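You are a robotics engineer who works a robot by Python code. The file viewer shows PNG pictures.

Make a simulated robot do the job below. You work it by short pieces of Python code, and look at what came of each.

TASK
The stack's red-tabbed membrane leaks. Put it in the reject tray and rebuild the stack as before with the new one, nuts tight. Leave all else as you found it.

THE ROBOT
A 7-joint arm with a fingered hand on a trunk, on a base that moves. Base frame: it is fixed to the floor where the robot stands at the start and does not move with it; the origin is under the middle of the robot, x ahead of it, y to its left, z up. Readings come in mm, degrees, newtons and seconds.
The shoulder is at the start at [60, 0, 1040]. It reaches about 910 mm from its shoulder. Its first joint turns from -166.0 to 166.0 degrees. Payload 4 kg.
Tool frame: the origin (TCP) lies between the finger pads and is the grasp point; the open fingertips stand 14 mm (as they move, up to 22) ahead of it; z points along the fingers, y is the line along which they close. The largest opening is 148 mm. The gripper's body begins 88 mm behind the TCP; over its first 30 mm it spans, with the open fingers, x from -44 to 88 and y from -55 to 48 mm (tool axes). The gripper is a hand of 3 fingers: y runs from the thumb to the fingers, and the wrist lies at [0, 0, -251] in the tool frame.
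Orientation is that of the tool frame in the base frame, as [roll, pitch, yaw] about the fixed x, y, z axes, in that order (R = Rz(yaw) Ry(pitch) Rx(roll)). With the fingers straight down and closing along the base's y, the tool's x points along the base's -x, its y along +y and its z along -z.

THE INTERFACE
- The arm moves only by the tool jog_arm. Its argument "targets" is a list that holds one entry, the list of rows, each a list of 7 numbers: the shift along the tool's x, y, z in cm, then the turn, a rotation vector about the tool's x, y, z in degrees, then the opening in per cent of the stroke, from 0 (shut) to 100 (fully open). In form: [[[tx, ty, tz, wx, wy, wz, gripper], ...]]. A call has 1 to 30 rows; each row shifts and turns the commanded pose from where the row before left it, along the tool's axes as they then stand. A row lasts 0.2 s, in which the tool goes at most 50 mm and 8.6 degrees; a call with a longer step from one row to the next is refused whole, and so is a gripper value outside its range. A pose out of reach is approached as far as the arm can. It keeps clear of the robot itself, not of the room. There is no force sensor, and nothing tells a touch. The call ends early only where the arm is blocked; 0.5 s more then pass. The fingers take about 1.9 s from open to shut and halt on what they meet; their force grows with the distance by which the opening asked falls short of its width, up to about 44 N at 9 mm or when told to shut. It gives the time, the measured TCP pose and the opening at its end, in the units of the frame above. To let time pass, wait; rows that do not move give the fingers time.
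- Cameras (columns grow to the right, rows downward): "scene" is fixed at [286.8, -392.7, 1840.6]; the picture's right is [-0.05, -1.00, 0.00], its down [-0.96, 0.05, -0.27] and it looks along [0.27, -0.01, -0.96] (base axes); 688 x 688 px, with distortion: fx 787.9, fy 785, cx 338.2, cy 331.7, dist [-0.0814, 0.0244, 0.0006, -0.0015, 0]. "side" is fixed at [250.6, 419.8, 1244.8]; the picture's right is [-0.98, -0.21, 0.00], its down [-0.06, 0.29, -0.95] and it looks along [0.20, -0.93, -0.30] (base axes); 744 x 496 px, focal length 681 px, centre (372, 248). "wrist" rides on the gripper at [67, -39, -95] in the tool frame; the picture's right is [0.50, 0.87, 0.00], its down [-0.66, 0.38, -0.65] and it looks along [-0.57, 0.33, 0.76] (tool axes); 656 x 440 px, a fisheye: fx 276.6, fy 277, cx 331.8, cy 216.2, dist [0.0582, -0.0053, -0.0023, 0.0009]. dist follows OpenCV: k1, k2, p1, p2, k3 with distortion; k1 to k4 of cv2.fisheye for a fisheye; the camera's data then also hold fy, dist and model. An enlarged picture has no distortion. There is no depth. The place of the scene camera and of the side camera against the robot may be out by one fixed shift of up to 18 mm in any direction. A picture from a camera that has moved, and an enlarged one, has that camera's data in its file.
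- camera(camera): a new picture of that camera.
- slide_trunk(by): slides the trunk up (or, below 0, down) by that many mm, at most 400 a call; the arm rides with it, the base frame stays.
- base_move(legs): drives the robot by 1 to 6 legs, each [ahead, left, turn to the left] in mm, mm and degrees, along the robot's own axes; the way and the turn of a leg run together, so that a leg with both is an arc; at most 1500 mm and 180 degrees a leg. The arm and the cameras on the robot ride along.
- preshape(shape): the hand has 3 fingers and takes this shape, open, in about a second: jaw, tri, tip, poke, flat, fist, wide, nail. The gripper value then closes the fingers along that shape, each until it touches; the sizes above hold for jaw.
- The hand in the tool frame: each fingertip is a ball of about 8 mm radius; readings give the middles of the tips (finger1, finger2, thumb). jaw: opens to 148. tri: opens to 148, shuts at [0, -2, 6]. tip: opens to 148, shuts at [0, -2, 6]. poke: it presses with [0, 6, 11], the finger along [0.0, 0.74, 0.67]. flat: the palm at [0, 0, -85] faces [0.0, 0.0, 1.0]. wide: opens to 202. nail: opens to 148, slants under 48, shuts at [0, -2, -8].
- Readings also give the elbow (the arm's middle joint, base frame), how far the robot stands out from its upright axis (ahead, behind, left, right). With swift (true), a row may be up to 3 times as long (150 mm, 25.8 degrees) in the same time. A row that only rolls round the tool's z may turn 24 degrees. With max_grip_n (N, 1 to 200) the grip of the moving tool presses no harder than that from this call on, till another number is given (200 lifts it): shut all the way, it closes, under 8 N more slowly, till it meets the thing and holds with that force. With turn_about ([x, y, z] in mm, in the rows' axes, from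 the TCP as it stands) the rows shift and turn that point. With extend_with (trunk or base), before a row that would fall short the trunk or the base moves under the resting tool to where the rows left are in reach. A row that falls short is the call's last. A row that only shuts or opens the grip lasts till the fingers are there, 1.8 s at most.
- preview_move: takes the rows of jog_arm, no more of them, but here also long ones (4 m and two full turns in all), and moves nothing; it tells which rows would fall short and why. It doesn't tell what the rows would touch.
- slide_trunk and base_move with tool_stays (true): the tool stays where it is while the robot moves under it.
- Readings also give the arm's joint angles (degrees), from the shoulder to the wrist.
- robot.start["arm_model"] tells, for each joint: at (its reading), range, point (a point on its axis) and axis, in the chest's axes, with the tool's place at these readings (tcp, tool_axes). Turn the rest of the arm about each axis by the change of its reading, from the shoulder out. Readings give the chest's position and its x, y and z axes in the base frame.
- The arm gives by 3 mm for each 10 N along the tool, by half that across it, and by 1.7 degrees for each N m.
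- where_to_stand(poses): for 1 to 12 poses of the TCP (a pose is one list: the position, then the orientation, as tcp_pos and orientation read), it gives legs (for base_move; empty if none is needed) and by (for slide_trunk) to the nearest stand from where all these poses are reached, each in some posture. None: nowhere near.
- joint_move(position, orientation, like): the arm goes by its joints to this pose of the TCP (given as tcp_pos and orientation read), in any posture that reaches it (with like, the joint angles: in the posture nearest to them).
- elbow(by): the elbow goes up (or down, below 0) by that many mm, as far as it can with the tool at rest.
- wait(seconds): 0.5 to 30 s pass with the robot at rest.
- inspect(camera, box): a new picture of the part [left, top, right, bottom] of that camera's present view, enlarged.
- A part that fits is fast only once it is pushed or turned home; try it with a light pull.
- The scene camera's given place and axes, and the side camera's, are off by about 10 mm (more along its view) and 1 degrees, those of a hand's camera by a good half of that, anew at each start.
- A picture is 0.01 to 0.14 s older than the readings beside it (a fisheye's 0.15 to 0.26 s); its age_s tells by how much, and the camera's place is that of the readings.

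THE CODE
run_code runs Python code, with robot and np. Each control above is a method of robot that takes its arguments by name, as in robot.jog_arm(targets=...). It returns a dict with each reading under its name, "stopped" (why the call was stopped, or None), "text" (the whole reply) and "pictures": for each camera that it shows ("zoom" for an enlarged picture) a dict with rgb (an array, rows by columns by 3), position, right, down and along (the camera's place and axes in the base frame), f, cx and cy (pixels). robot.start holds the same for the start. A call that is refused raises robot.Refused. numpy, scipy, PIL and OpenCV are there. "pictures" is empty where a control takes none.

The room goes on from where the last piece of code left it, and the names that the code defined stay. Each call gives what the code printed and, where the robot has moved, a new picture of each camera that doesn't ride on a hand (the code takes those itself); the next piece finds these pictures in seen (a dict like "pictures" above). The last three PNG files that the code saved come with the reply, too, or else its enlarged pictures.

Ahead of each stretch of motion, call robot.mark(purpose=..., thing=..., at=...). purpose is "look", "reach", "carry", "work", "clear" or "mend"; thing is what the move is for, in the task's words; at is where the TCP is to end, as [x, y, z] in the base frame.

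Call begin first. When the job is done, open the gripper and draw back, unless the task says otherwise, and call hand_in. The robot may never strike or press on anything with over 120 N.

Request:
begin()

```text
The code runs in /workdir/runs/start0.
clock: 0.0
tcp_pos: [176.7, -272.4, 1091.3]
orientation: [-180.0, 0.0, -179.9]
gripper_width: 147.8
shape: jaw
fingertips: [[71.3, 41.1, 5.9], [-70.8, 40.8, 6.1], [0.1, -81.9, 5.9]]
joint angles: [-6.6, -24.2, -54.6, 113.7, -19.8, 81.5, -132.5]
elbow: [-54.9, -44.1, 1355.8]
trunk travel left (down, up): [-475.0, 115.0]
robot x, y, heading: [0.4, 1.6, -0.1]
stands out: [261.0, 285.0, 306.0, 362.0]
chest position: [-0.4, -1.2, 1039.6]
chest axes: [[1.0, 0.0, 0.0001], [0.0, 1.0, 0.0], [-0.0001, 0.0, 1.0]]
at 0 s; pictures: scene, side
```

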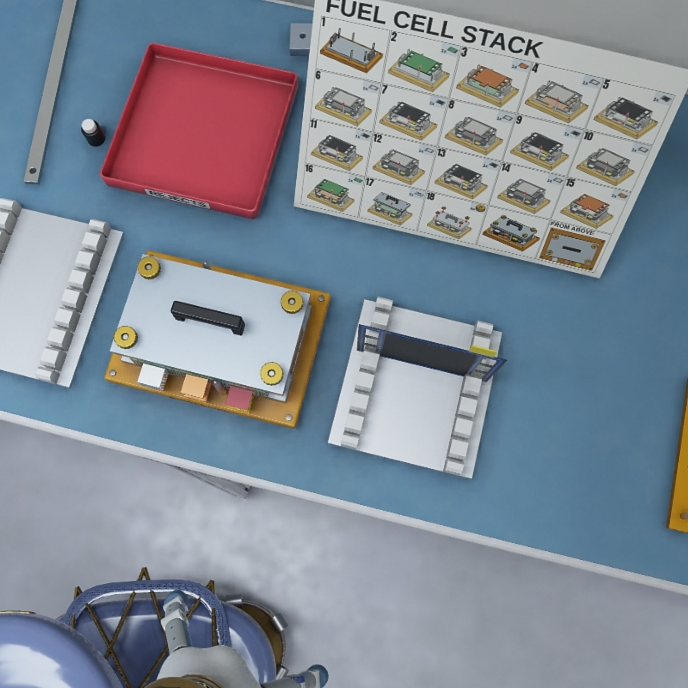

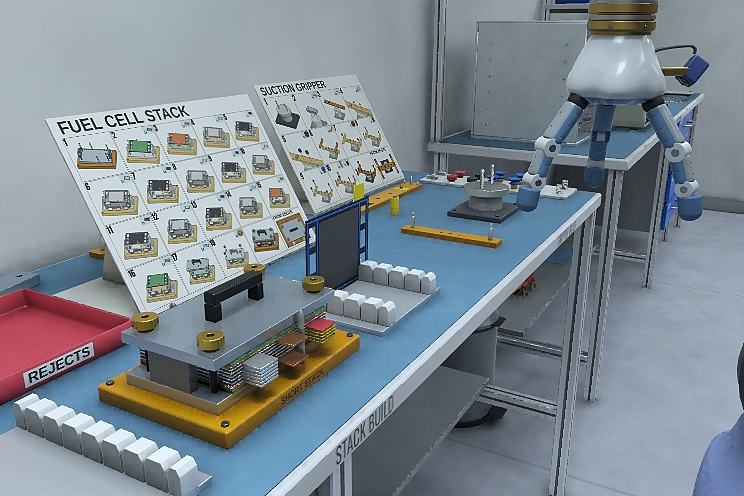

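```python
from PIL import Image
import json
print({k:v for k,v in robot.start.items() if k not in('pictures','text')})
for k,p in robot.start['pictures'].items():
    print(k,{a:b for a,b in p.items() if a!='rgb'})
r=robot.inspect(camera='scene',box=[90,220,350,480])
Image.fromarray(r['pictures']['zoom']['rgb']).save('a.png')
print({a:b for a,b in r['pictures']['zoom'].items() if a!='rgb'}, r['pictures']['zoom']['rgb'].shape)
r=robot.inspect(camera='side',box=[90,250,380,450])
Image.fromarray(r['pictures']['zoom']['rgb']).save('b.png')
r=robot.inspect(camera='scene',box=[290,0,688,290])
Image.fromarray(r['pictures']['zoom']['rgb']).save('c.png')
```

```text
{'stopped': None, 'clock': 0.0, 'tcp_pos': [176.7, -272.4, 1091.3], 'orientation': [-180.0, 0.0, -179.9], 'gripper_width': 147.8, 'shape': 'jaw', 'fingertips': [[71.3, 41.1, 5.9], [-70.8, 40.8, 6.1], [0.1, -81.9, 5.9]], 'joint angles': [-6.6, -24.2, -54.6, 113.7, -19.8, 81.5, -132.5], 'elbow': [-54.9, -44.1, 1355.8], 'trunk travel left (down, up)': [-475.0, 115.0], 'robot x, y, heading': [0.4, 1.6, -0.1], 'stands out': [261.0, 285.0, 306.0, 362.0], 'chest position': [-0.4, -1.2, 1039.6], 'chest axes': [[1.0, 0.0, 0.0001], [0.0, 1.0, 0.0], [-0.0001, 0.0, 1.0]], 'arm_model': {'at': [-6.56, -24.24, -54.61, 113.68, -19.78, 81.46, -132.47], 'range': [[-164.0, 164.0], [-84.0, 118.0], [-147.0, 147.0], [2.0, 147.0], [-164.0, 164.0], [-115.0, 115.0], [-172.0, 172.0]], 'point': [[60.1, 0.0, -161.7], [60.1, 0.0, 0.2], [18.9, -4.7, 92.3], [-54.6, -43.2, 315.8], [16.3, -124.8, 334.4], [176.7, -271.7, 301.7], [176.7, -271.7, 231.7]], 'axis': [[-0.0001, 0.0, -1.0], [-0.1142, 0.9935, 0.0], [-0.4078, -0.0469, 0.9119], [0.6724, 0.6602, 0.3347], [0.7295, -0.6677, -0.1485], [0.6752, 0.7377, -0.0001], [-0.0001, 0.0, -1.0]], 'slides': [False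, False, False, False, False, False, False], 'tcp': [176.7, -271.7, 51.1], 'tool_axes': [[-1.0, -0.0001, 0.0001], [-0.0001, 1.0, 0.0], [-0.0001, 0.0, -1.0]]}}
scene {'position': array([ 286.8, -392.7, 1840.6]), 'right': array([-0.048 , -0.9988,  0.    ]), 'down': array([-0.9615,  0.0462, -0.271 ]), 'along': array([ 0.2707, -0.013 , -0.9626]), 'f': 787.9, 'cx': 338.2, 'cy': 331.7, 'fy': 785.0, 'dist': array([-0.0814,  0.0244,  0.0006, -0.0015,  0.    ]), 'model': 'radial', 'age_s': 0.039}
wrist {'position': array([ 110. , -311. , 1185.2]), 'right': array([-5.003e-01,  8.659e-01, -5.000e-04]), 'down': array([0.6548, 0.3788, 0.654 ]), 'along': array([ 0.5664,  0.3268, -0.7565]), 'f': 276.6, 'cx': 331.8, 'cy': 216.2, 'fy': 277.0, 'dist': array([ 0.0582, -0.0053, -0.0023,  0.0009]), 'model': 'fisheye', 'age_s': 0.176}
side {'position': array([ 250.6,  419.8, 1244.8]), 'right': array([-0.9787, -0.2052,  0.    ]), 'down': array([-0.0613,  0.2925, -0.9543]), 'along': array([ 0.1958, -0.934 , -0.2989]), 'f': 681.4, 'cx': 372.0, 'cy': 248.0, 'age_s': 0.055}
{'position': array([ 286.8, -392.7, 1840.6]), 'right': array([-0.048 , -0.9988,  0.    ]), 'down': array([-0.9615,  0.0462, -0.271 ]), 'along': array([ 0.2707, -0.013 , -0.9626]), 'f': 2058.7, 'cx': 655.6, 'cy': 295.5, 'age_s': 0.039} (688, 688, 3)
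at 0 s; pictures: a.png, b.png, c.png
```

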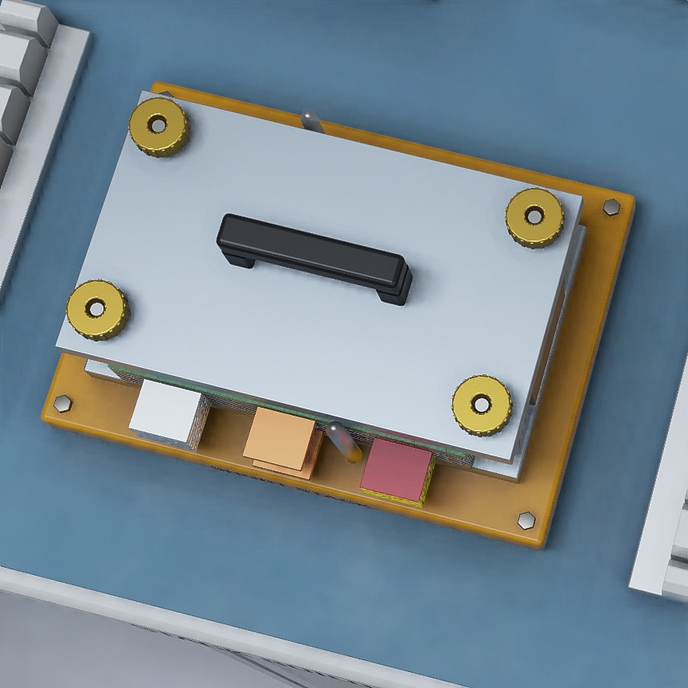

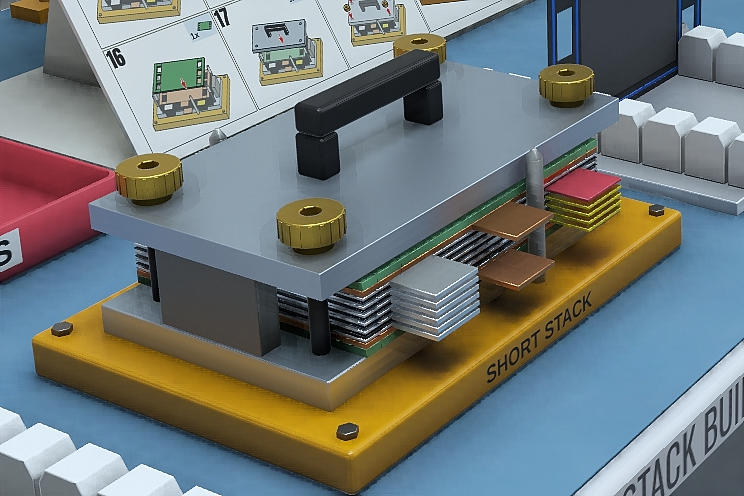

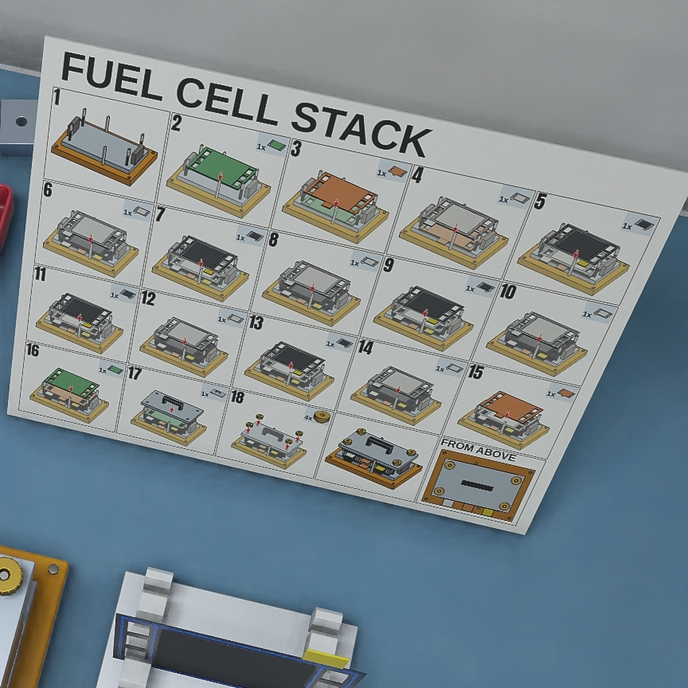

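```python
def zoom(cam,box,name=None):
    r=robot.inspect(camera=cam,box=box)
    p=r['pictures']['zoom']
    if name: Image.fromarray(p['rgb']).save(name)
    return p
z1=zoom('side',[225,295,350,395],'a.png')
z2=zoom('side',[290,170,450,340],'b.png')
z3=zoom('scene',[320,285,520,485],'c.png')
```

```text
at 0 s; pictures: a.png, b.png, c.png
```

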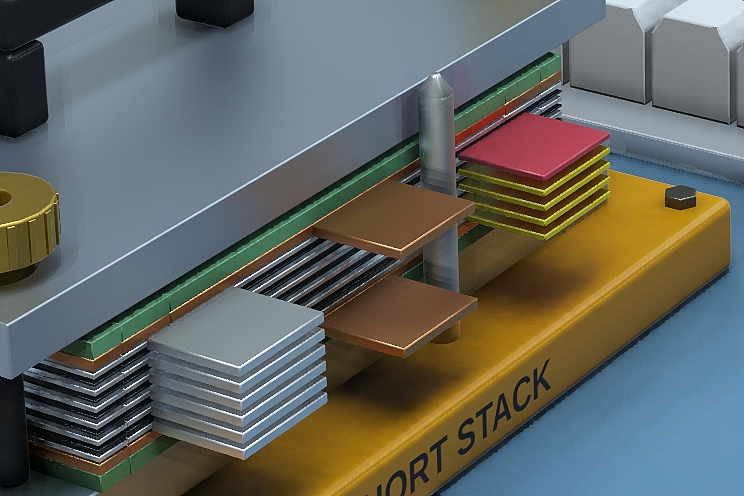

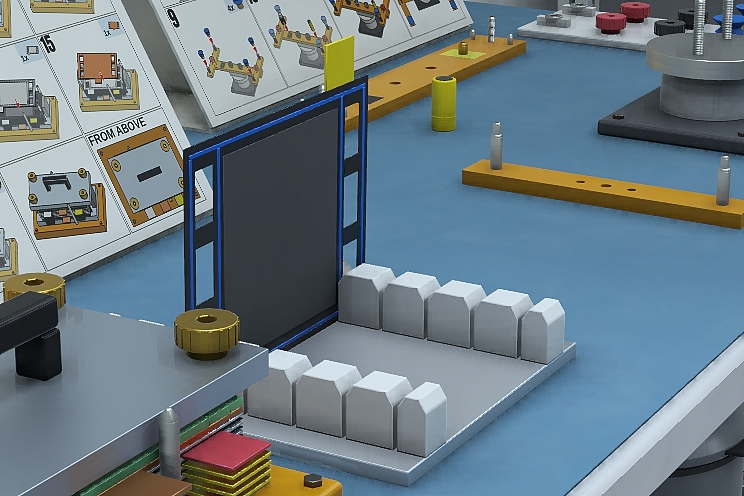

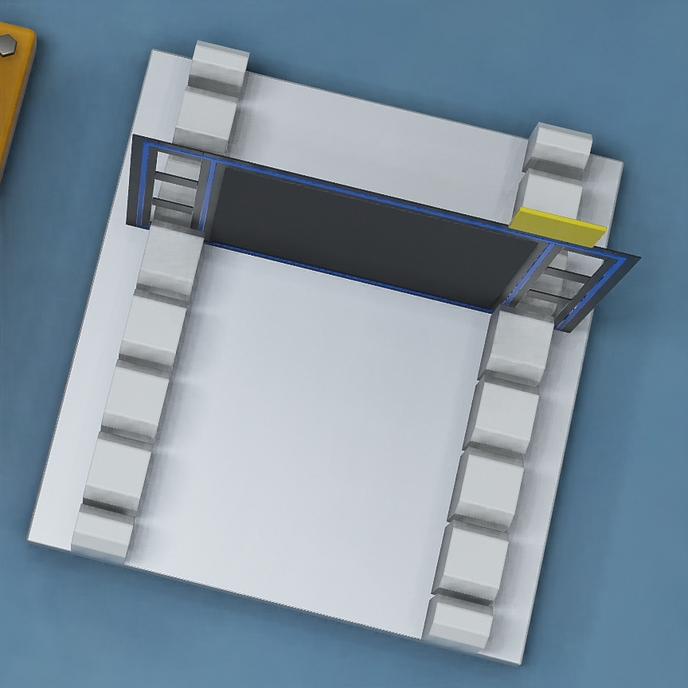

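```python
zoom('scene',[310,10,450,150],'a.png')
zoom('scene',[440,40,580,180],'b.png')
zoom('scene',[480,150,620,290],'c.png')
```

```text
at 0 s; pictures: a.png, b.png, c.png
```

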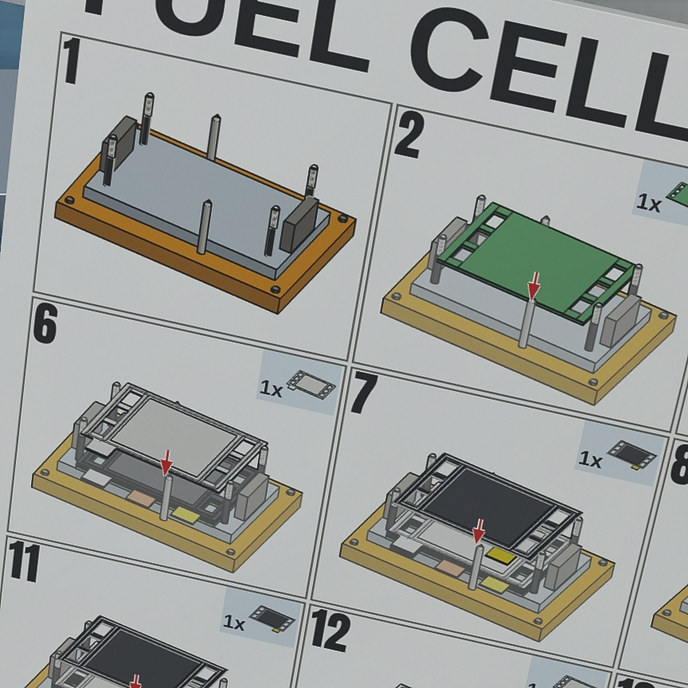

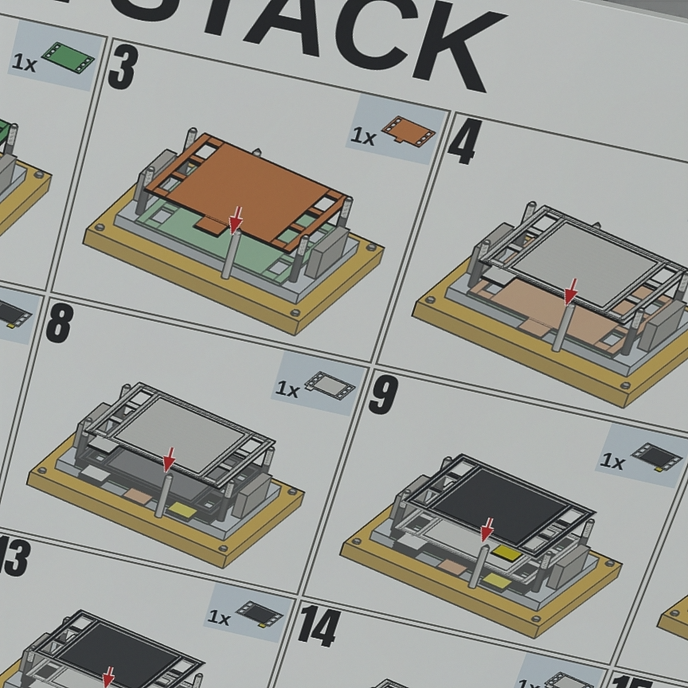

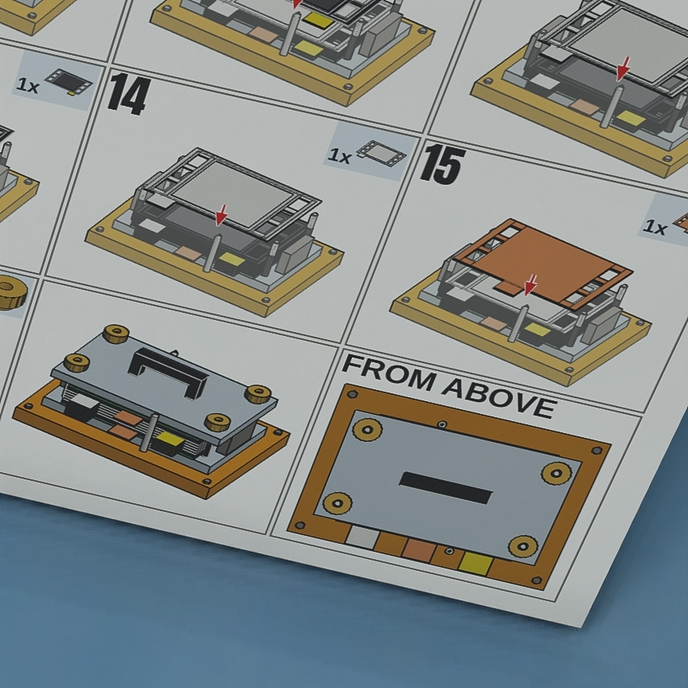

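```python
zoom('scene',[295,160,415,260],'a.png')
zoom('scene',[400,180,520,280],'b.png')
zoom('scene',[0,180,220,400],'c.png')
```

```text
at 0 s; pictures: a.png, b.png, c.png
```

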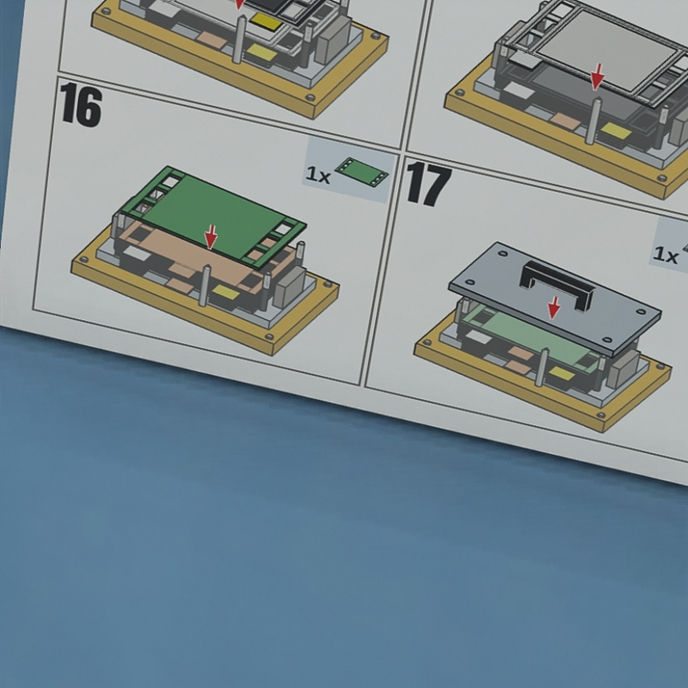

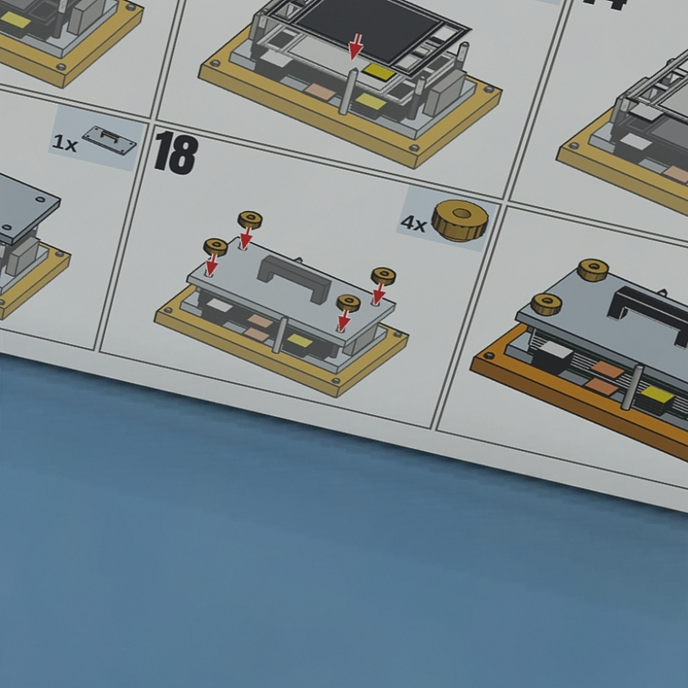

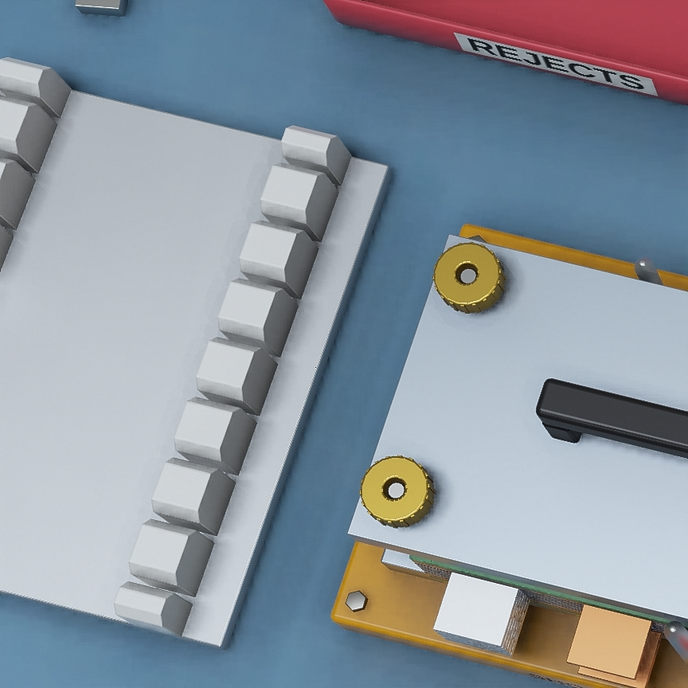

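```python
zoom('side',[0,340,234,496],'a.png')
zoom('side',[110,260,260,400],'b.png')
Image.fromarray(robot.start['pictures']['wrist']['rgb']).save('c.png')
```

```text
at 0 s; pictures: a.png, b.png, c.png
```

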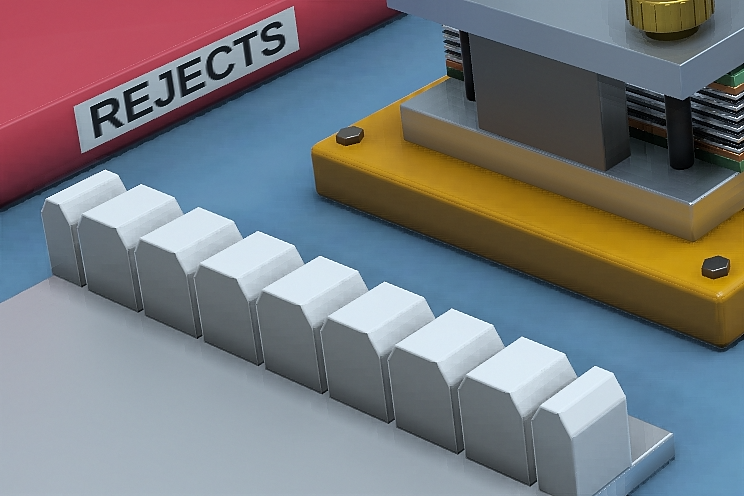

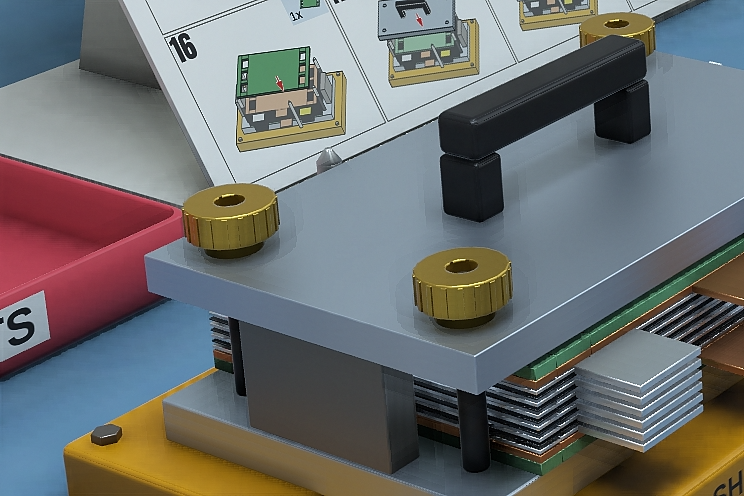

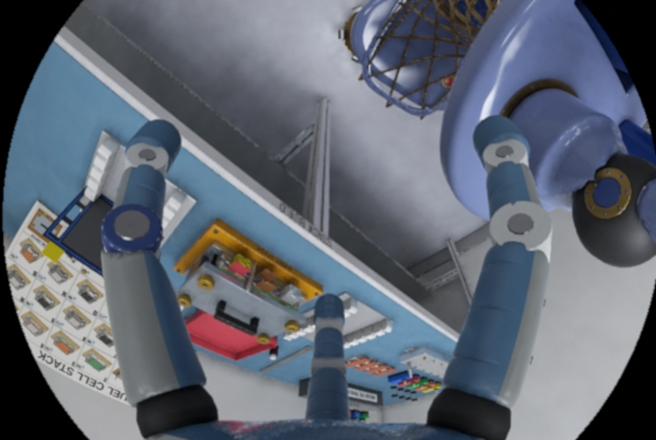

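```python
import cv2
from scipy.spatial.transform import Rotation as Rot
from scipy.optimize import least_squares
np.set_printoptions(precision=2,suppress=True,linewidth=150)
def camR(p): 
    M=np.array([p['right'],p['down'],p['along']],float)
    u,s,vt=np.linalg.svd(M); return u@vt
def Kof(p): return np.array([[p['f'],0,p['cx']],[0,p.get('fy',p['f']),p['cy']],[0,0,1.]])
def norm_pt(p,uv):
    uv=np.array(uv,float).reshape(-1,1,2)
    m=p.get('model')
    if m=='fisheye': n=cv2.fisheye.undistortPoints(uv,Kof(p),np.array(p['dist'],float))
    elif m=='radial': n=cv2.undistortPoints(uv,Kof(p),np.array(p['dist'],float))
    else: n=(uv-[p['cx'],p['cy']])/p['f']
    return n.reshape(-1,2)
def ray(p,uv):
    n=norm_pt(p,uv)[0]; d=camR(p).T@np.array([n[0],n[1],1.]); return np.array(p['position'],float),d/np.linalg.norm(d)
def proj(p,X):
    X=np.array(X,float).reshape(-1,3); c=(X-p['position'])@camR(p).T
    m=p.get('model')
    if m=='fisheye':
        r=np.hypot(c[:,0],c[:,1]); th=np.arctan2(r,c[:,2]); k=p['dist']
        td=th*(1+k[0]*th**2+k[1]*th**4+k[2]*th**6+k[3]*th**8)
        return np.c_[p['f']*td*c[:,0]/r+p['cx'],p['fy']*td*c[:,1]/r+p['cy']]
    if m=='radial':
        return cv2.projectPoints(c,np.zeros(3),np.zeros(3),Kof(p),np.array(p['dist'],float))[0].reshape(-1,2)
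    return c[:,:2]/c[:,2:]*p['f']+[p['cx'],p['cy']]
def tri(*rays):
    A=np.zeros((3,3));b=np.zeros(3)
    for o,d in rays:
        P=np.eye(3)-np.outer(d,d);A+=P;b+=P@o
    X=np.linalg.solve(A,b)
    return X,[np.linalg.norm(np.cross(X-o,d)) for o,d in rays]
def onz(r,z):
    o,d=r; return o+d*(z-o[2])/d[2]
ZS=zoom('scene',[90,220,350,480]); ZD=zoom('side',[90,250,380,450])
pairs={'nutFL':((97,309),(311,210)),'nutBL':((158,125),(149,164)),'nutFR':((482,404),(566,72)),'nutBR':((535,215),(419,40)),
'plFL':((55,346),(320,274)),'plBL':((141,91),(89,204)),'plFR':((513,459),(618,97)),
'boltFL':((63,403),(347,430)),'boltFR':((526,520),(657,208)),'pinF':((334,425),(535,150)),
'redFL':((360,487),(585,196)),'redFR':((419,502),(621,177)),'greyFL':((128,429),(438,290)),'greyFR':((187,443),(479,268)),'cuFL':((243,456),(514,235)),'cuFR':((302,471),(553,212))}
P0={}
for k,(a,b) in pairs.items():
    X,e=tri(ray(ZS,a),ray(ZD,b)); P0[k]=X; print(k,X,np.array(e))
zoom('side',[500,100,730,250],'a.png')
zoom('scene',[130,560,360,688],'b.png')
```

```text
nutFL [ 538.46 -157.29  959.18] [1.89 1.89]
nutBL [ 623.94 -183.19  960.9 ] [1.5 1.5]
nutFR [ 484.26 -327.35  962.14] [4.02 4.02]
nutBR [ 569.83 -353.38  964.01] [3.37 3.37]
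plFL [ 526.14 -134.77  943.21] [2.42 2.42]
plBL [ 647.02 -171.38  945.43] [1.59 1.59]
plFR [ 461.86 -339.19  946.41] [4.52 4.52]
boltFL [ 513.82 -122.06  882.84] [2.74 2.74]
boltFR [ 443.74 -340.82  887.28] [5.31 5.31]
pinF [ 480.31 -260.96  948.51] [4.74 4.74]
redFL [ 458.01 -268.43  924.07] [3.36 3.36]
redFR [ 448.96 -294.93  923.28] [4.44 4.44]
greyFL [ 489.81 -163.93  925.44] [3.01 3.01]
greyFR [ 482.08 -190.32  923.29] [3.44 3.44]
cuFL [ 474.57 -216.27  927.01] [2.95 2.95]
cuFR [ 465.77 -242.91  926.87] [3.62 3.62]
at 0 s; pictures: a.png, b.png
```

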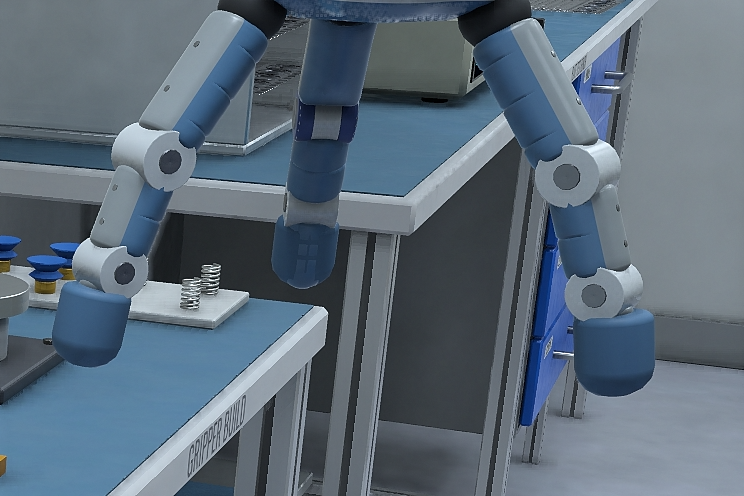

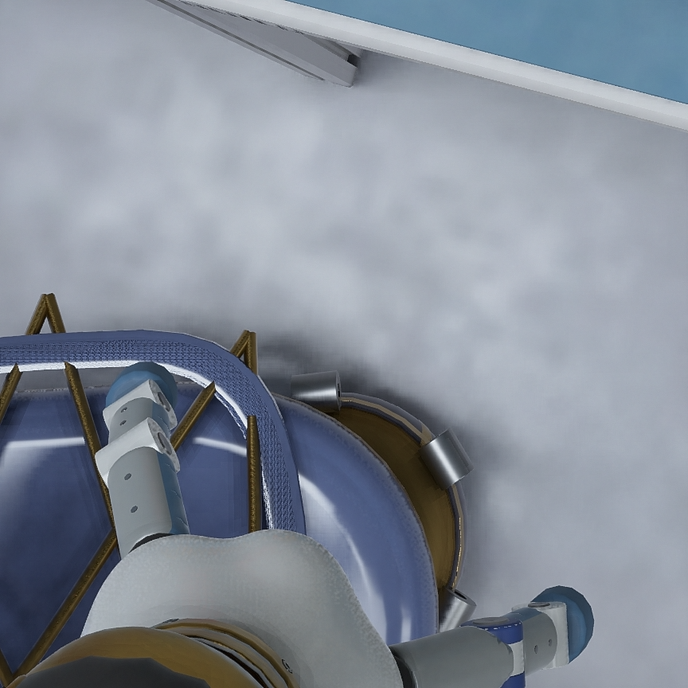

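```python
D1=zoom('side',[165,320,289,403],'a.png')
D2=zoom('side',[245,295,369,378],'b.png')
D3=zoom('side',[95,300,219,383],'c.png')
print(D1['f'],D1['cx'],D1['cy'])
```

```text
4071.8 1238.5 -430.3
at 0 s; pictures: a.png, b.png, c.png
```

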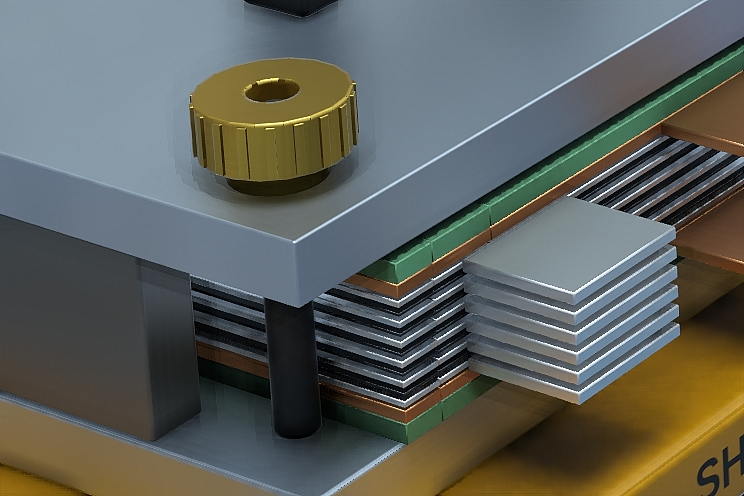

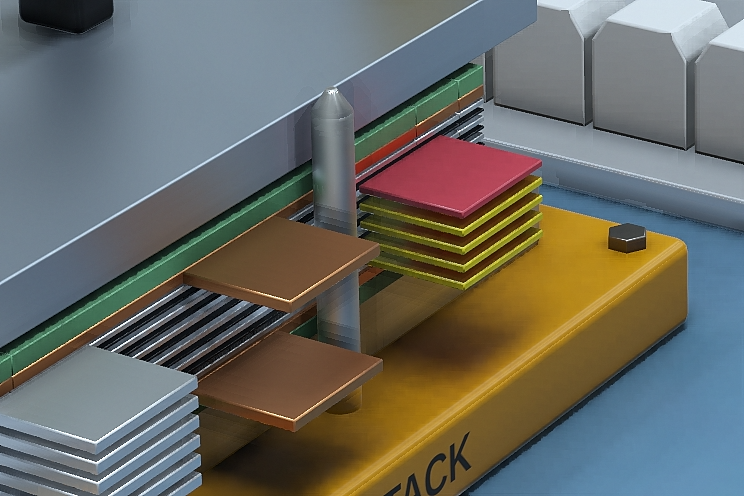

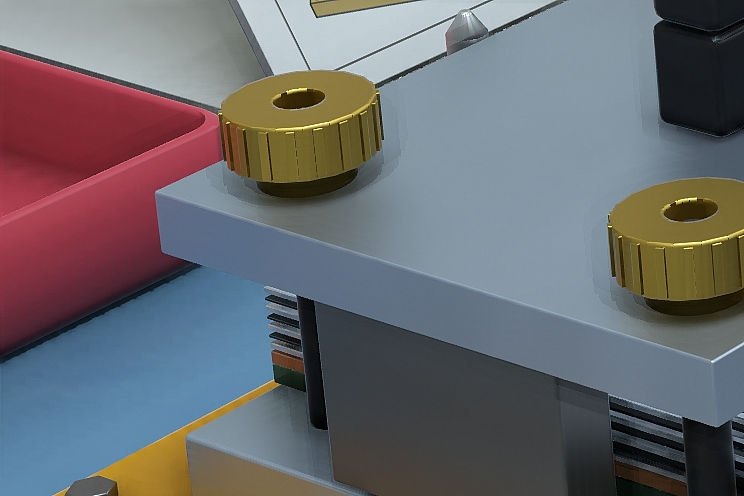

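```python
S1=zoom('scene',[100,305,215,420],'a.png')
S2=zoom('scene',[195,320,310,435],'b.png')
S3=zoom('scene',[125,235,240,350],'c.png')
```

```text
at 0 s; pictures: a.png, b.png, c.png
```

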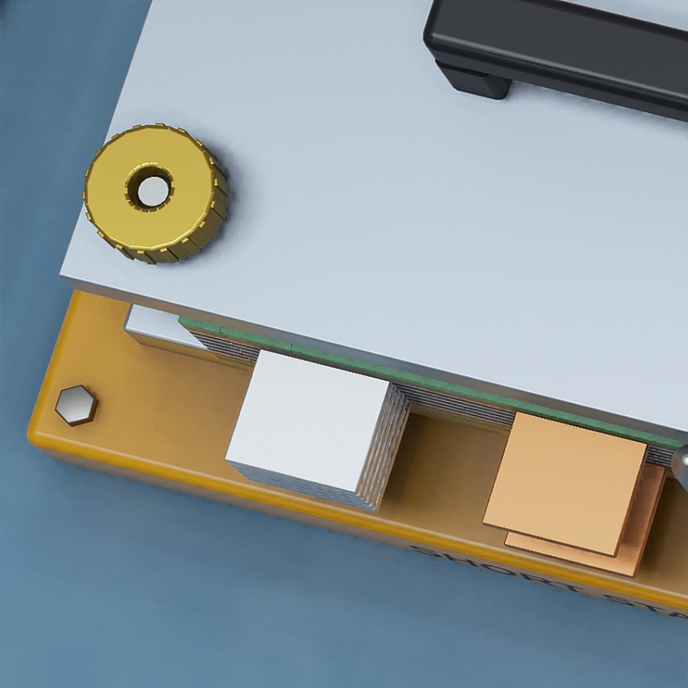

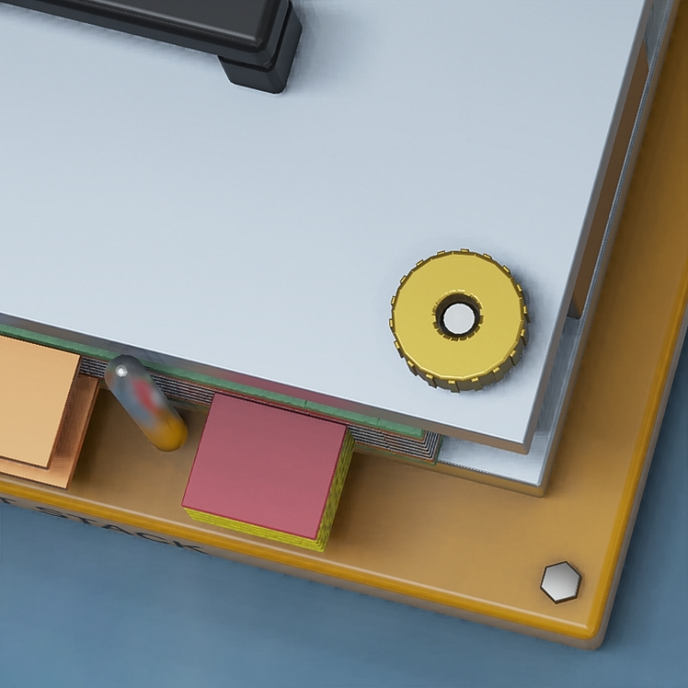

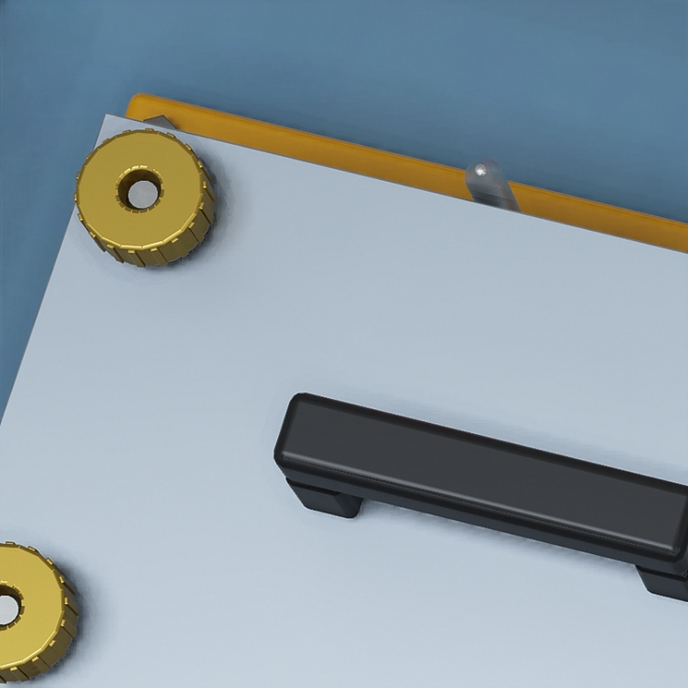

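```python
S4=zoom('scene',[220,255,335,370],'a.png')
D4=zoom('side',[225,255,349,338],'b.png')
D5=zoom('side',[610,150,734,233],'c.png')
```

```text
at 0 s; pictures: a.png, b.png, c.png
```

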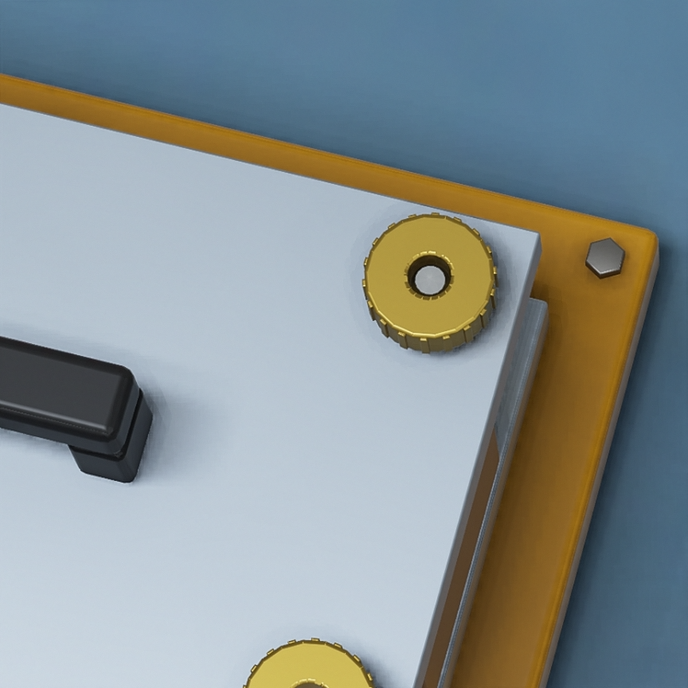

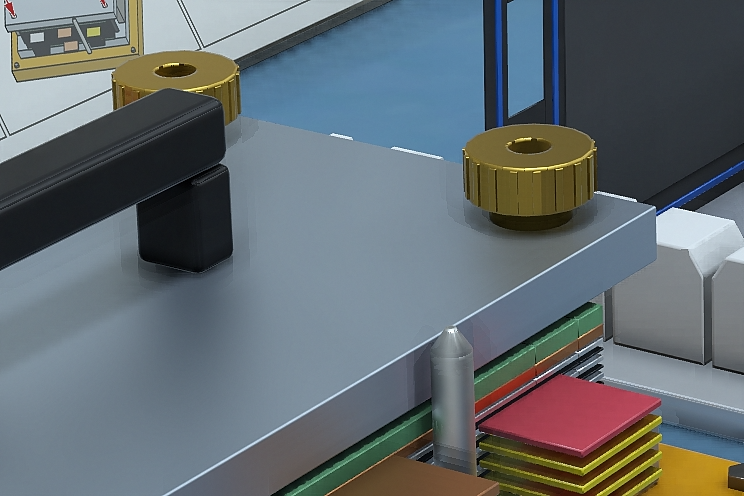

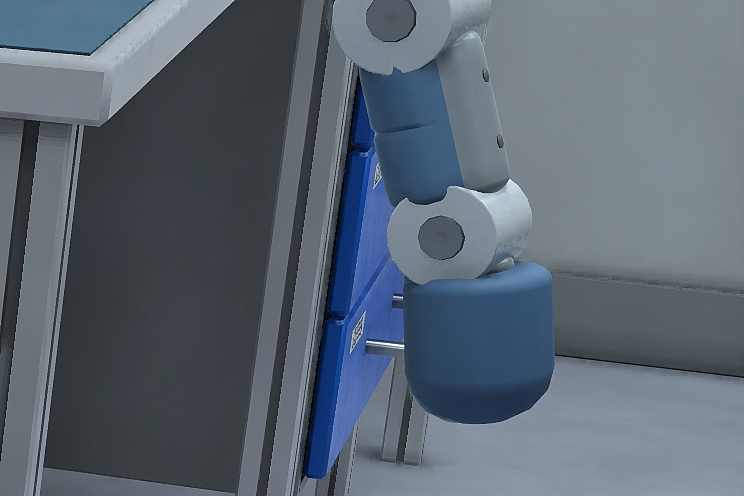

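```python
W1=zoom('wrist',[70,100,240,270],'a.png')
W2=zoom('wrist',[270,280,390,400],'b.png')
D6=zoom('side',[500,145,624,228],'c.png')
print({a:b for a,b in W1.items() if a!='rgb'})
print({a:b for a,b in W2.items() if a!='rgb'})
```

```text
{'position': array([ 110. , -311. , 1185.2]), 'right': array([-0.5 ,  0.87, -0.  ]), 'down': array([0.65, 0.38, 0.65]), 'along': array([ 0.57,  0.33, -0.76]), 'f': 632.9, 'cx': 873.3, 'cy': 437.0, 'age_s': 0.176}
{'position': array([ 110. , -311. , 1185.2]), 'right': array([-0.5 ,  0.87, -0.  ]), 'down': array([0.65, 0.38, 0.65]), 'along': array([ 0.57,  0.33, -0.76]), 'f': 1222.6, 'cx': 337.4, 'cy': -285.9, 'age_s': 0.176}
at 0 s; pictures: a.png, b.png, c.png
```

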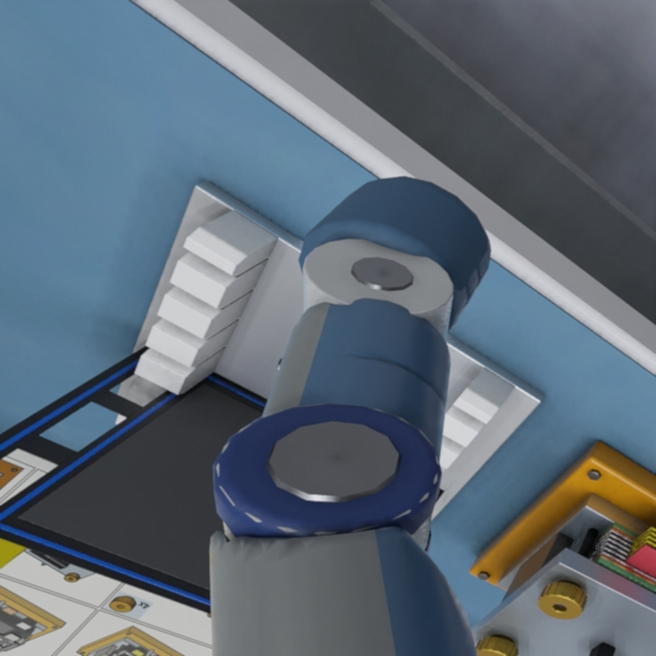

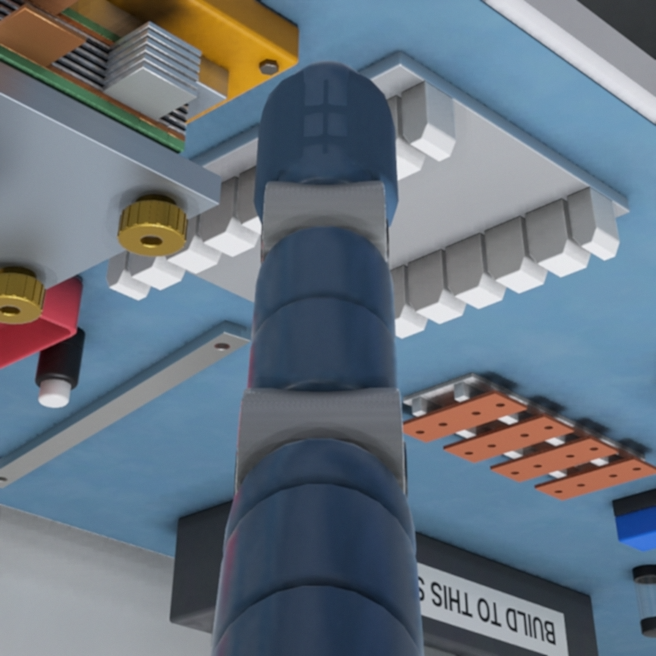

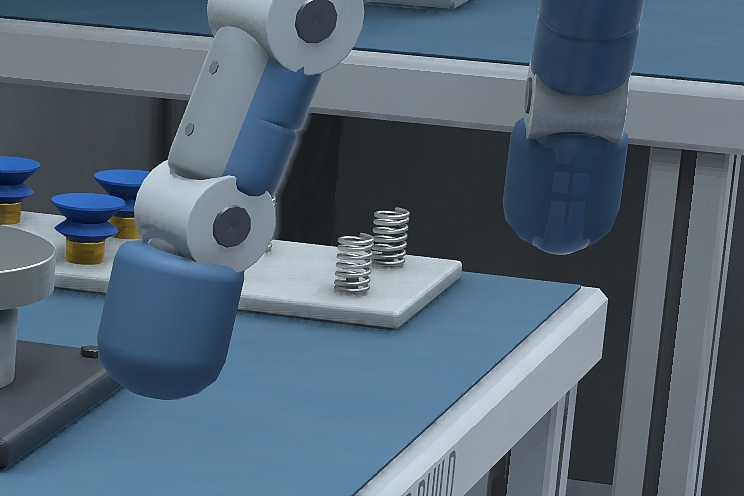

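```python
# model points in the stack frame (u: to the back, v: to the left, w: up; origin top plate's top centre)
G0=dict(nu=45,nv=89,nh=16,pu=63,pv=107,pt=12,tu=87,lu=63,lv=80,g0=41,g1=69,c0=14,wg=-19,wc=-16.5,wr=-21,wg6=-38,wc2=-40,pinu=67,pinv=27,pinw=3,bu=75,bv=115,bw=-60,wgt=-12,wgb=-16,wlb=-46)
def mp(g):
    g=type('G',(),g)
    return dict(nutFL=(-g.nu,g.nv,g.nh),nutFR=(-g.nu,-g.nv,g.nh),nutBL=(g.nu,g.nv,g.nh),nutBR=(g.nu,-g.nv,g.nh),
     plFL=(-g.pu,g.pv,0),plFR=(-g.pu,-g.pv,0),plBL=(g.pu,g.pv,0),plBR=(g.pu,-g.pv,0),plFLb=(-g.pu,g.pv,-g.pt),plBLb=(g.pu,g.pv,-g.pt),plFRb=(-g.pu,-g.pv,-g.pt),
     gFL=(-g.tu,g.g1,g.wg),gFR=(-g.tu,g.g0,g.wg),gBL=(-g.lu,g.g1,g.wg),gBR=(-g.lu,g.g0,g.wg),g6FL=(-g.tu,g.g1,g.wg6),
     rFL=(-g.tu,-g.g0,g.wr),rFR=(-g.tu,-g.g1,g.wr),rBL=(-g.lu,-g.g0,g.wr),rBR=(-g.lu,-g.g1,g.wr),
     cFL=(-g.tu,g.c0,g.wc),cFR=(-g.tu,-g.c0,g.wc),cBL=(-g.lu,g.c0,g.wc),cBR=(-g.lu,-g.c0,g.wc),c2FL=(-g.tu,g.c0,g.wc2),c2FR=(-g.tu,-g.c0,g.wc2),
     pinF=(-g.pinu,-g.pinv,g.pinw),pinB=(g.pinu,g.pinv,g.pinw),boltFL=(-g.bu,g.bv,g.bw),boltFR=(-g.bu,-g.bv,g.bw),boltBR=(g.bu,-g.bv,g.bw),
     grFLt=(-g.lu,g.lv,g.wgt),grFRt=(-g.lu,-g.lv,g.wgt),grFLb=(-g.lu,g.lv,g.wgb),lowFLb=(-g.lu,g.lv,g.wlb))
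OBS=[]
def add(p,cam,d):
    for k,v in d.items(): OBS.append((p,cam,k,np.array(v,float)))
add(D1,'side',dict(nutFL=(272,90),plFL=(295,241),plFLb=(300,307),gFL=(573,294),gFR=(675,226),gBL=(464,262),gBR=(570,196),g6FL=(579,391),grFLb=(398,284),lowFLb=(407,444)))
add(D2,'side',dict(pinF=(333,88),rFL=(462,212),rFR=(542,160),rBL=(359,185),rBR=(440,135),cFL=(291,301),cFR=(379,244),cBL=(184,272),cBR=(273,216),c2FL=(294,421),c2FR=(383,359),boltFR=(627,231),grFRt=(483,66)))
add(D3,'side',dict(nutBL=(299,99),plBL=(156,192),plBLb=(163,253),pinB=(465,10),nutFL=(691,209),plFL=(713,361)))
add(D4,'side',dict(nutBR=(175,70),nutFR=(529,146),plFR=(655,207),plFRb=(657,260),pinF=(451,327)))
add(S1,'scene',dict(nutFL=(149,187),plFL=(60,274),gFL=(226,460),gFR=(355,491),gBL=(260,350),gBR=(389,381),cFL=(483,523),cFR=(614,555),cBL=(516,411),cBR=(647,443),c2FR=(634,575),boltFL=(74,404),grFLt=(178,320)))
add(S2,'scene',dict(nutFR=(457,315),plFR=(524,443),rFL=(182,508),rFR=(316,540),rBL=(214,393),rBR=(348,426),pinF=(121,372),boltFR=(560,581),grFRt=(421,433)))
add(S3,'scene',dict(nutBL=(139,189),plBL=(106,114),pinB=(481,169)))
add(S4,'scene',dict(nutBR=(429,275),plBR=(538,232),boltBR=(604,257)))
def corr(p,d):
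    q=dict(p); R=Rot.from_rotvec(np.radians(d[3:6])).as_matrix()
    q['position']=np.array(p['position'])+d[:3]
    M=camR(p)@R.T
    q['right'],q['down'],q['along']=M
    return q
def Rz(a): return Rot.from_euler('z',a,degrees=True).as_matrix()
keys=list(G0)
# distal-joint axle discs / tips of the hand as a rough absolute tie
tcp0=np.array(robot.start['tcp_pos']);R0=Rot.from_euler('xyz',robot.start['orientation'],degrees=True).as_matrix()
tips0=[tcp0+R0@np.array(t) for t in robot.start['fingertips']]
HOBS=[(D5,'side',tips0[0],(480,368)),(D6,'side',tips0[1],(165,347)),(D6,'side',tips0[2],(562,208))]
def res(x):
    dc={'scene':x[:6],'side':x[6:12]}; o=x[12:15]; R=Rz(x[15]); g=dict(zip(keys,x[16:])); M=mp(g)
    r=[];cache={}
    for p,cam,k,uv in OBS:
        if id(p) not in cache: cache[id(p)]=corr(p,dc[cam])
        r+=list((proj(cache[id(p)],o+R@np.array(M[k]))[0]-uv)/1.5)
    for p,cam,X,uv in HOBS:
        r+=list((proj(corr(p,dc[cam]),X)[0]-uv)/8)
    for d in dc.values(): r+=list(d[:3]/12)+list(d[3:]/0.8)
    return np.array(r)
x0=np.r_[np.zeros(12),554,-255,945,-17.3,[G0[k] for k in keys]]
s=least_squares(res,x0); x=s.x
print('scene',x[:6],'side',x[6:12],'origin',x[12:16],'rms',np.sqrt(np.mean(s.fun**2)))
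G=dict(zip(keys,np.round(x[16:],2)));print({k:float(v) for k,v in G.items()})
for i,(p,cam,k,uv) in enumerate(OBS):
    e=s.fun[2*i:2*i+2]*1.5
    if np.hypot(*e)>2.5: print(cam,k,e)
C=np.linalg.inv(s.jac.T@s.jac);print(np.sqrt(np.diag(C))[:20])
```

```text
scene [ 1.96  1.79  2.28  0.03  0.27 -0.27] side [  7.67 -11.56  -3.15   0.47   0.3    0.46] origin [ 558.17 -251.95  939.51  -17.18] rms 0.562936767988518
{'nu': 44.96, 'nv': 89.52, 'nh': 15.25, 'pu': 63.63, 'pv': 106.54, 'pt': 11.68, 'tu': 88.67, 'lu': 65.04, 'lv': 84.89, 'g0': 41.09, 'g1': 68.85, 'c0': 13.76, 'wg': -20.13, 'wc': -17.52, 'wr': -22.26, 'wg6': -38.19, 'wc2': -40.96, 'pinu': 69.76, 'pinv': 26.86, 'pinw': 4.28, 'bu': 79.84, 'bv': 114.84, 'bw': -58.1, 'wgt': -13.22, 'wgb': -17.12, 'wlb': -46.91}
side gBR [-3.92 -0.03]
scene grFLt [-1.17  2.25]
scene rFL [-0.22 -3.2 ]
scene grFRt [-0.36  3.04]
[ 2.91 10.05  8.23  0.16  0.16  0.42  5.03  5.78  1.7   0.07  0.08  0.42  4.16  8.97  3.82  0.42  0.59  1.14  0.27  0.82]
at 0 s; pictures: none, as the robot has not moved
```

```python
DC={'scene':x[:6].copy(),'side':x[6:12].copy(),'wrist':np.zeros(6)}
O=x[12:15].copy(); YAW=x[15]
def S2B(p): return O+Rz(YAW)@np.array(p,float)
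def B2S(p): return Rz(YAW).T@(np.array(p,float)-O)
R1=zoom('scene',[320,285,520,485]); R2=zoom('side',[290,170,450,340]); L1=zoom('scene',[0,180,220,400]); L2=zoom('side',[0,340,234,496])
def T2(a,ua,b,ub,name=''):
    X,e=tri(ray(corr(a,DC['scene']),ua),ray(corr(b,DC['side']),ub)); print(name,X,'S',B2S(X),np.array(e)); return X
T2(R1,(26,541),R2,(408,471),'rackR FL top')
T2(R1,(521,663),R2,(576,343),'rackR FR top')
T2(R1,(133,134),R2,(184,150),'mem topL')
T2(R1,(641,257),R2,(367,75),'mem topR')
T2(R1,(517,209),R2,(326,44),'tab topL')
T2(R1,(606,230),R2,(354,36),'tab topR')
T2(L1,(223,645),L2,(674,434),'rackL FR top')
T2(L1,(72,91),L2,(48,279),'?')
sc=corr(robot.start['pictures']['scene'],DC['scene']); sd=corr(robot.start['pictures']['side'],DC['side'])
zoom('scene',[60,20,330,290],'a.png')
zoom('side',[0,250,186,420],'b.png')
zoom('side',[300,250,450,350],'c.png')
```

```text
rackR FL top [ 415.77 -383.83  866.97] S [ -97.1  -168.05  -72.53] [0.13 0.13]
rackR FR top [ 362.41 -559.34  866.04] S [ -96.23 -351.49  -73.47] [0.25 0.25]
mem topL [ 530.06 -426.48  996.24] S [  24.69 -175.04   56.73] [0.23 0.23]
mem topR [ 480.38 -588.53  995.97] S [  25.09 -344.54   56.46] [0.16 0.16]
tab topL [ 492.04 -545.15 1021.54] S [  23.42 -299.65   82.03] [0.01 0.01]
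tab topR [ 484.01 -572.84 1020.13] S [  23.93 -328.48   80.62] [0.06 0.06]
rackL FR top [503.57 -59.8  864.83] S [-108.92  167.45  -74.68] [0.21 0.21]
? [698.41 -24.17 921.62] S [ 66.7  259.04 -17.88] [30.19 30.19]
at 0 s; pictures: a.png, b.png, c.png
```

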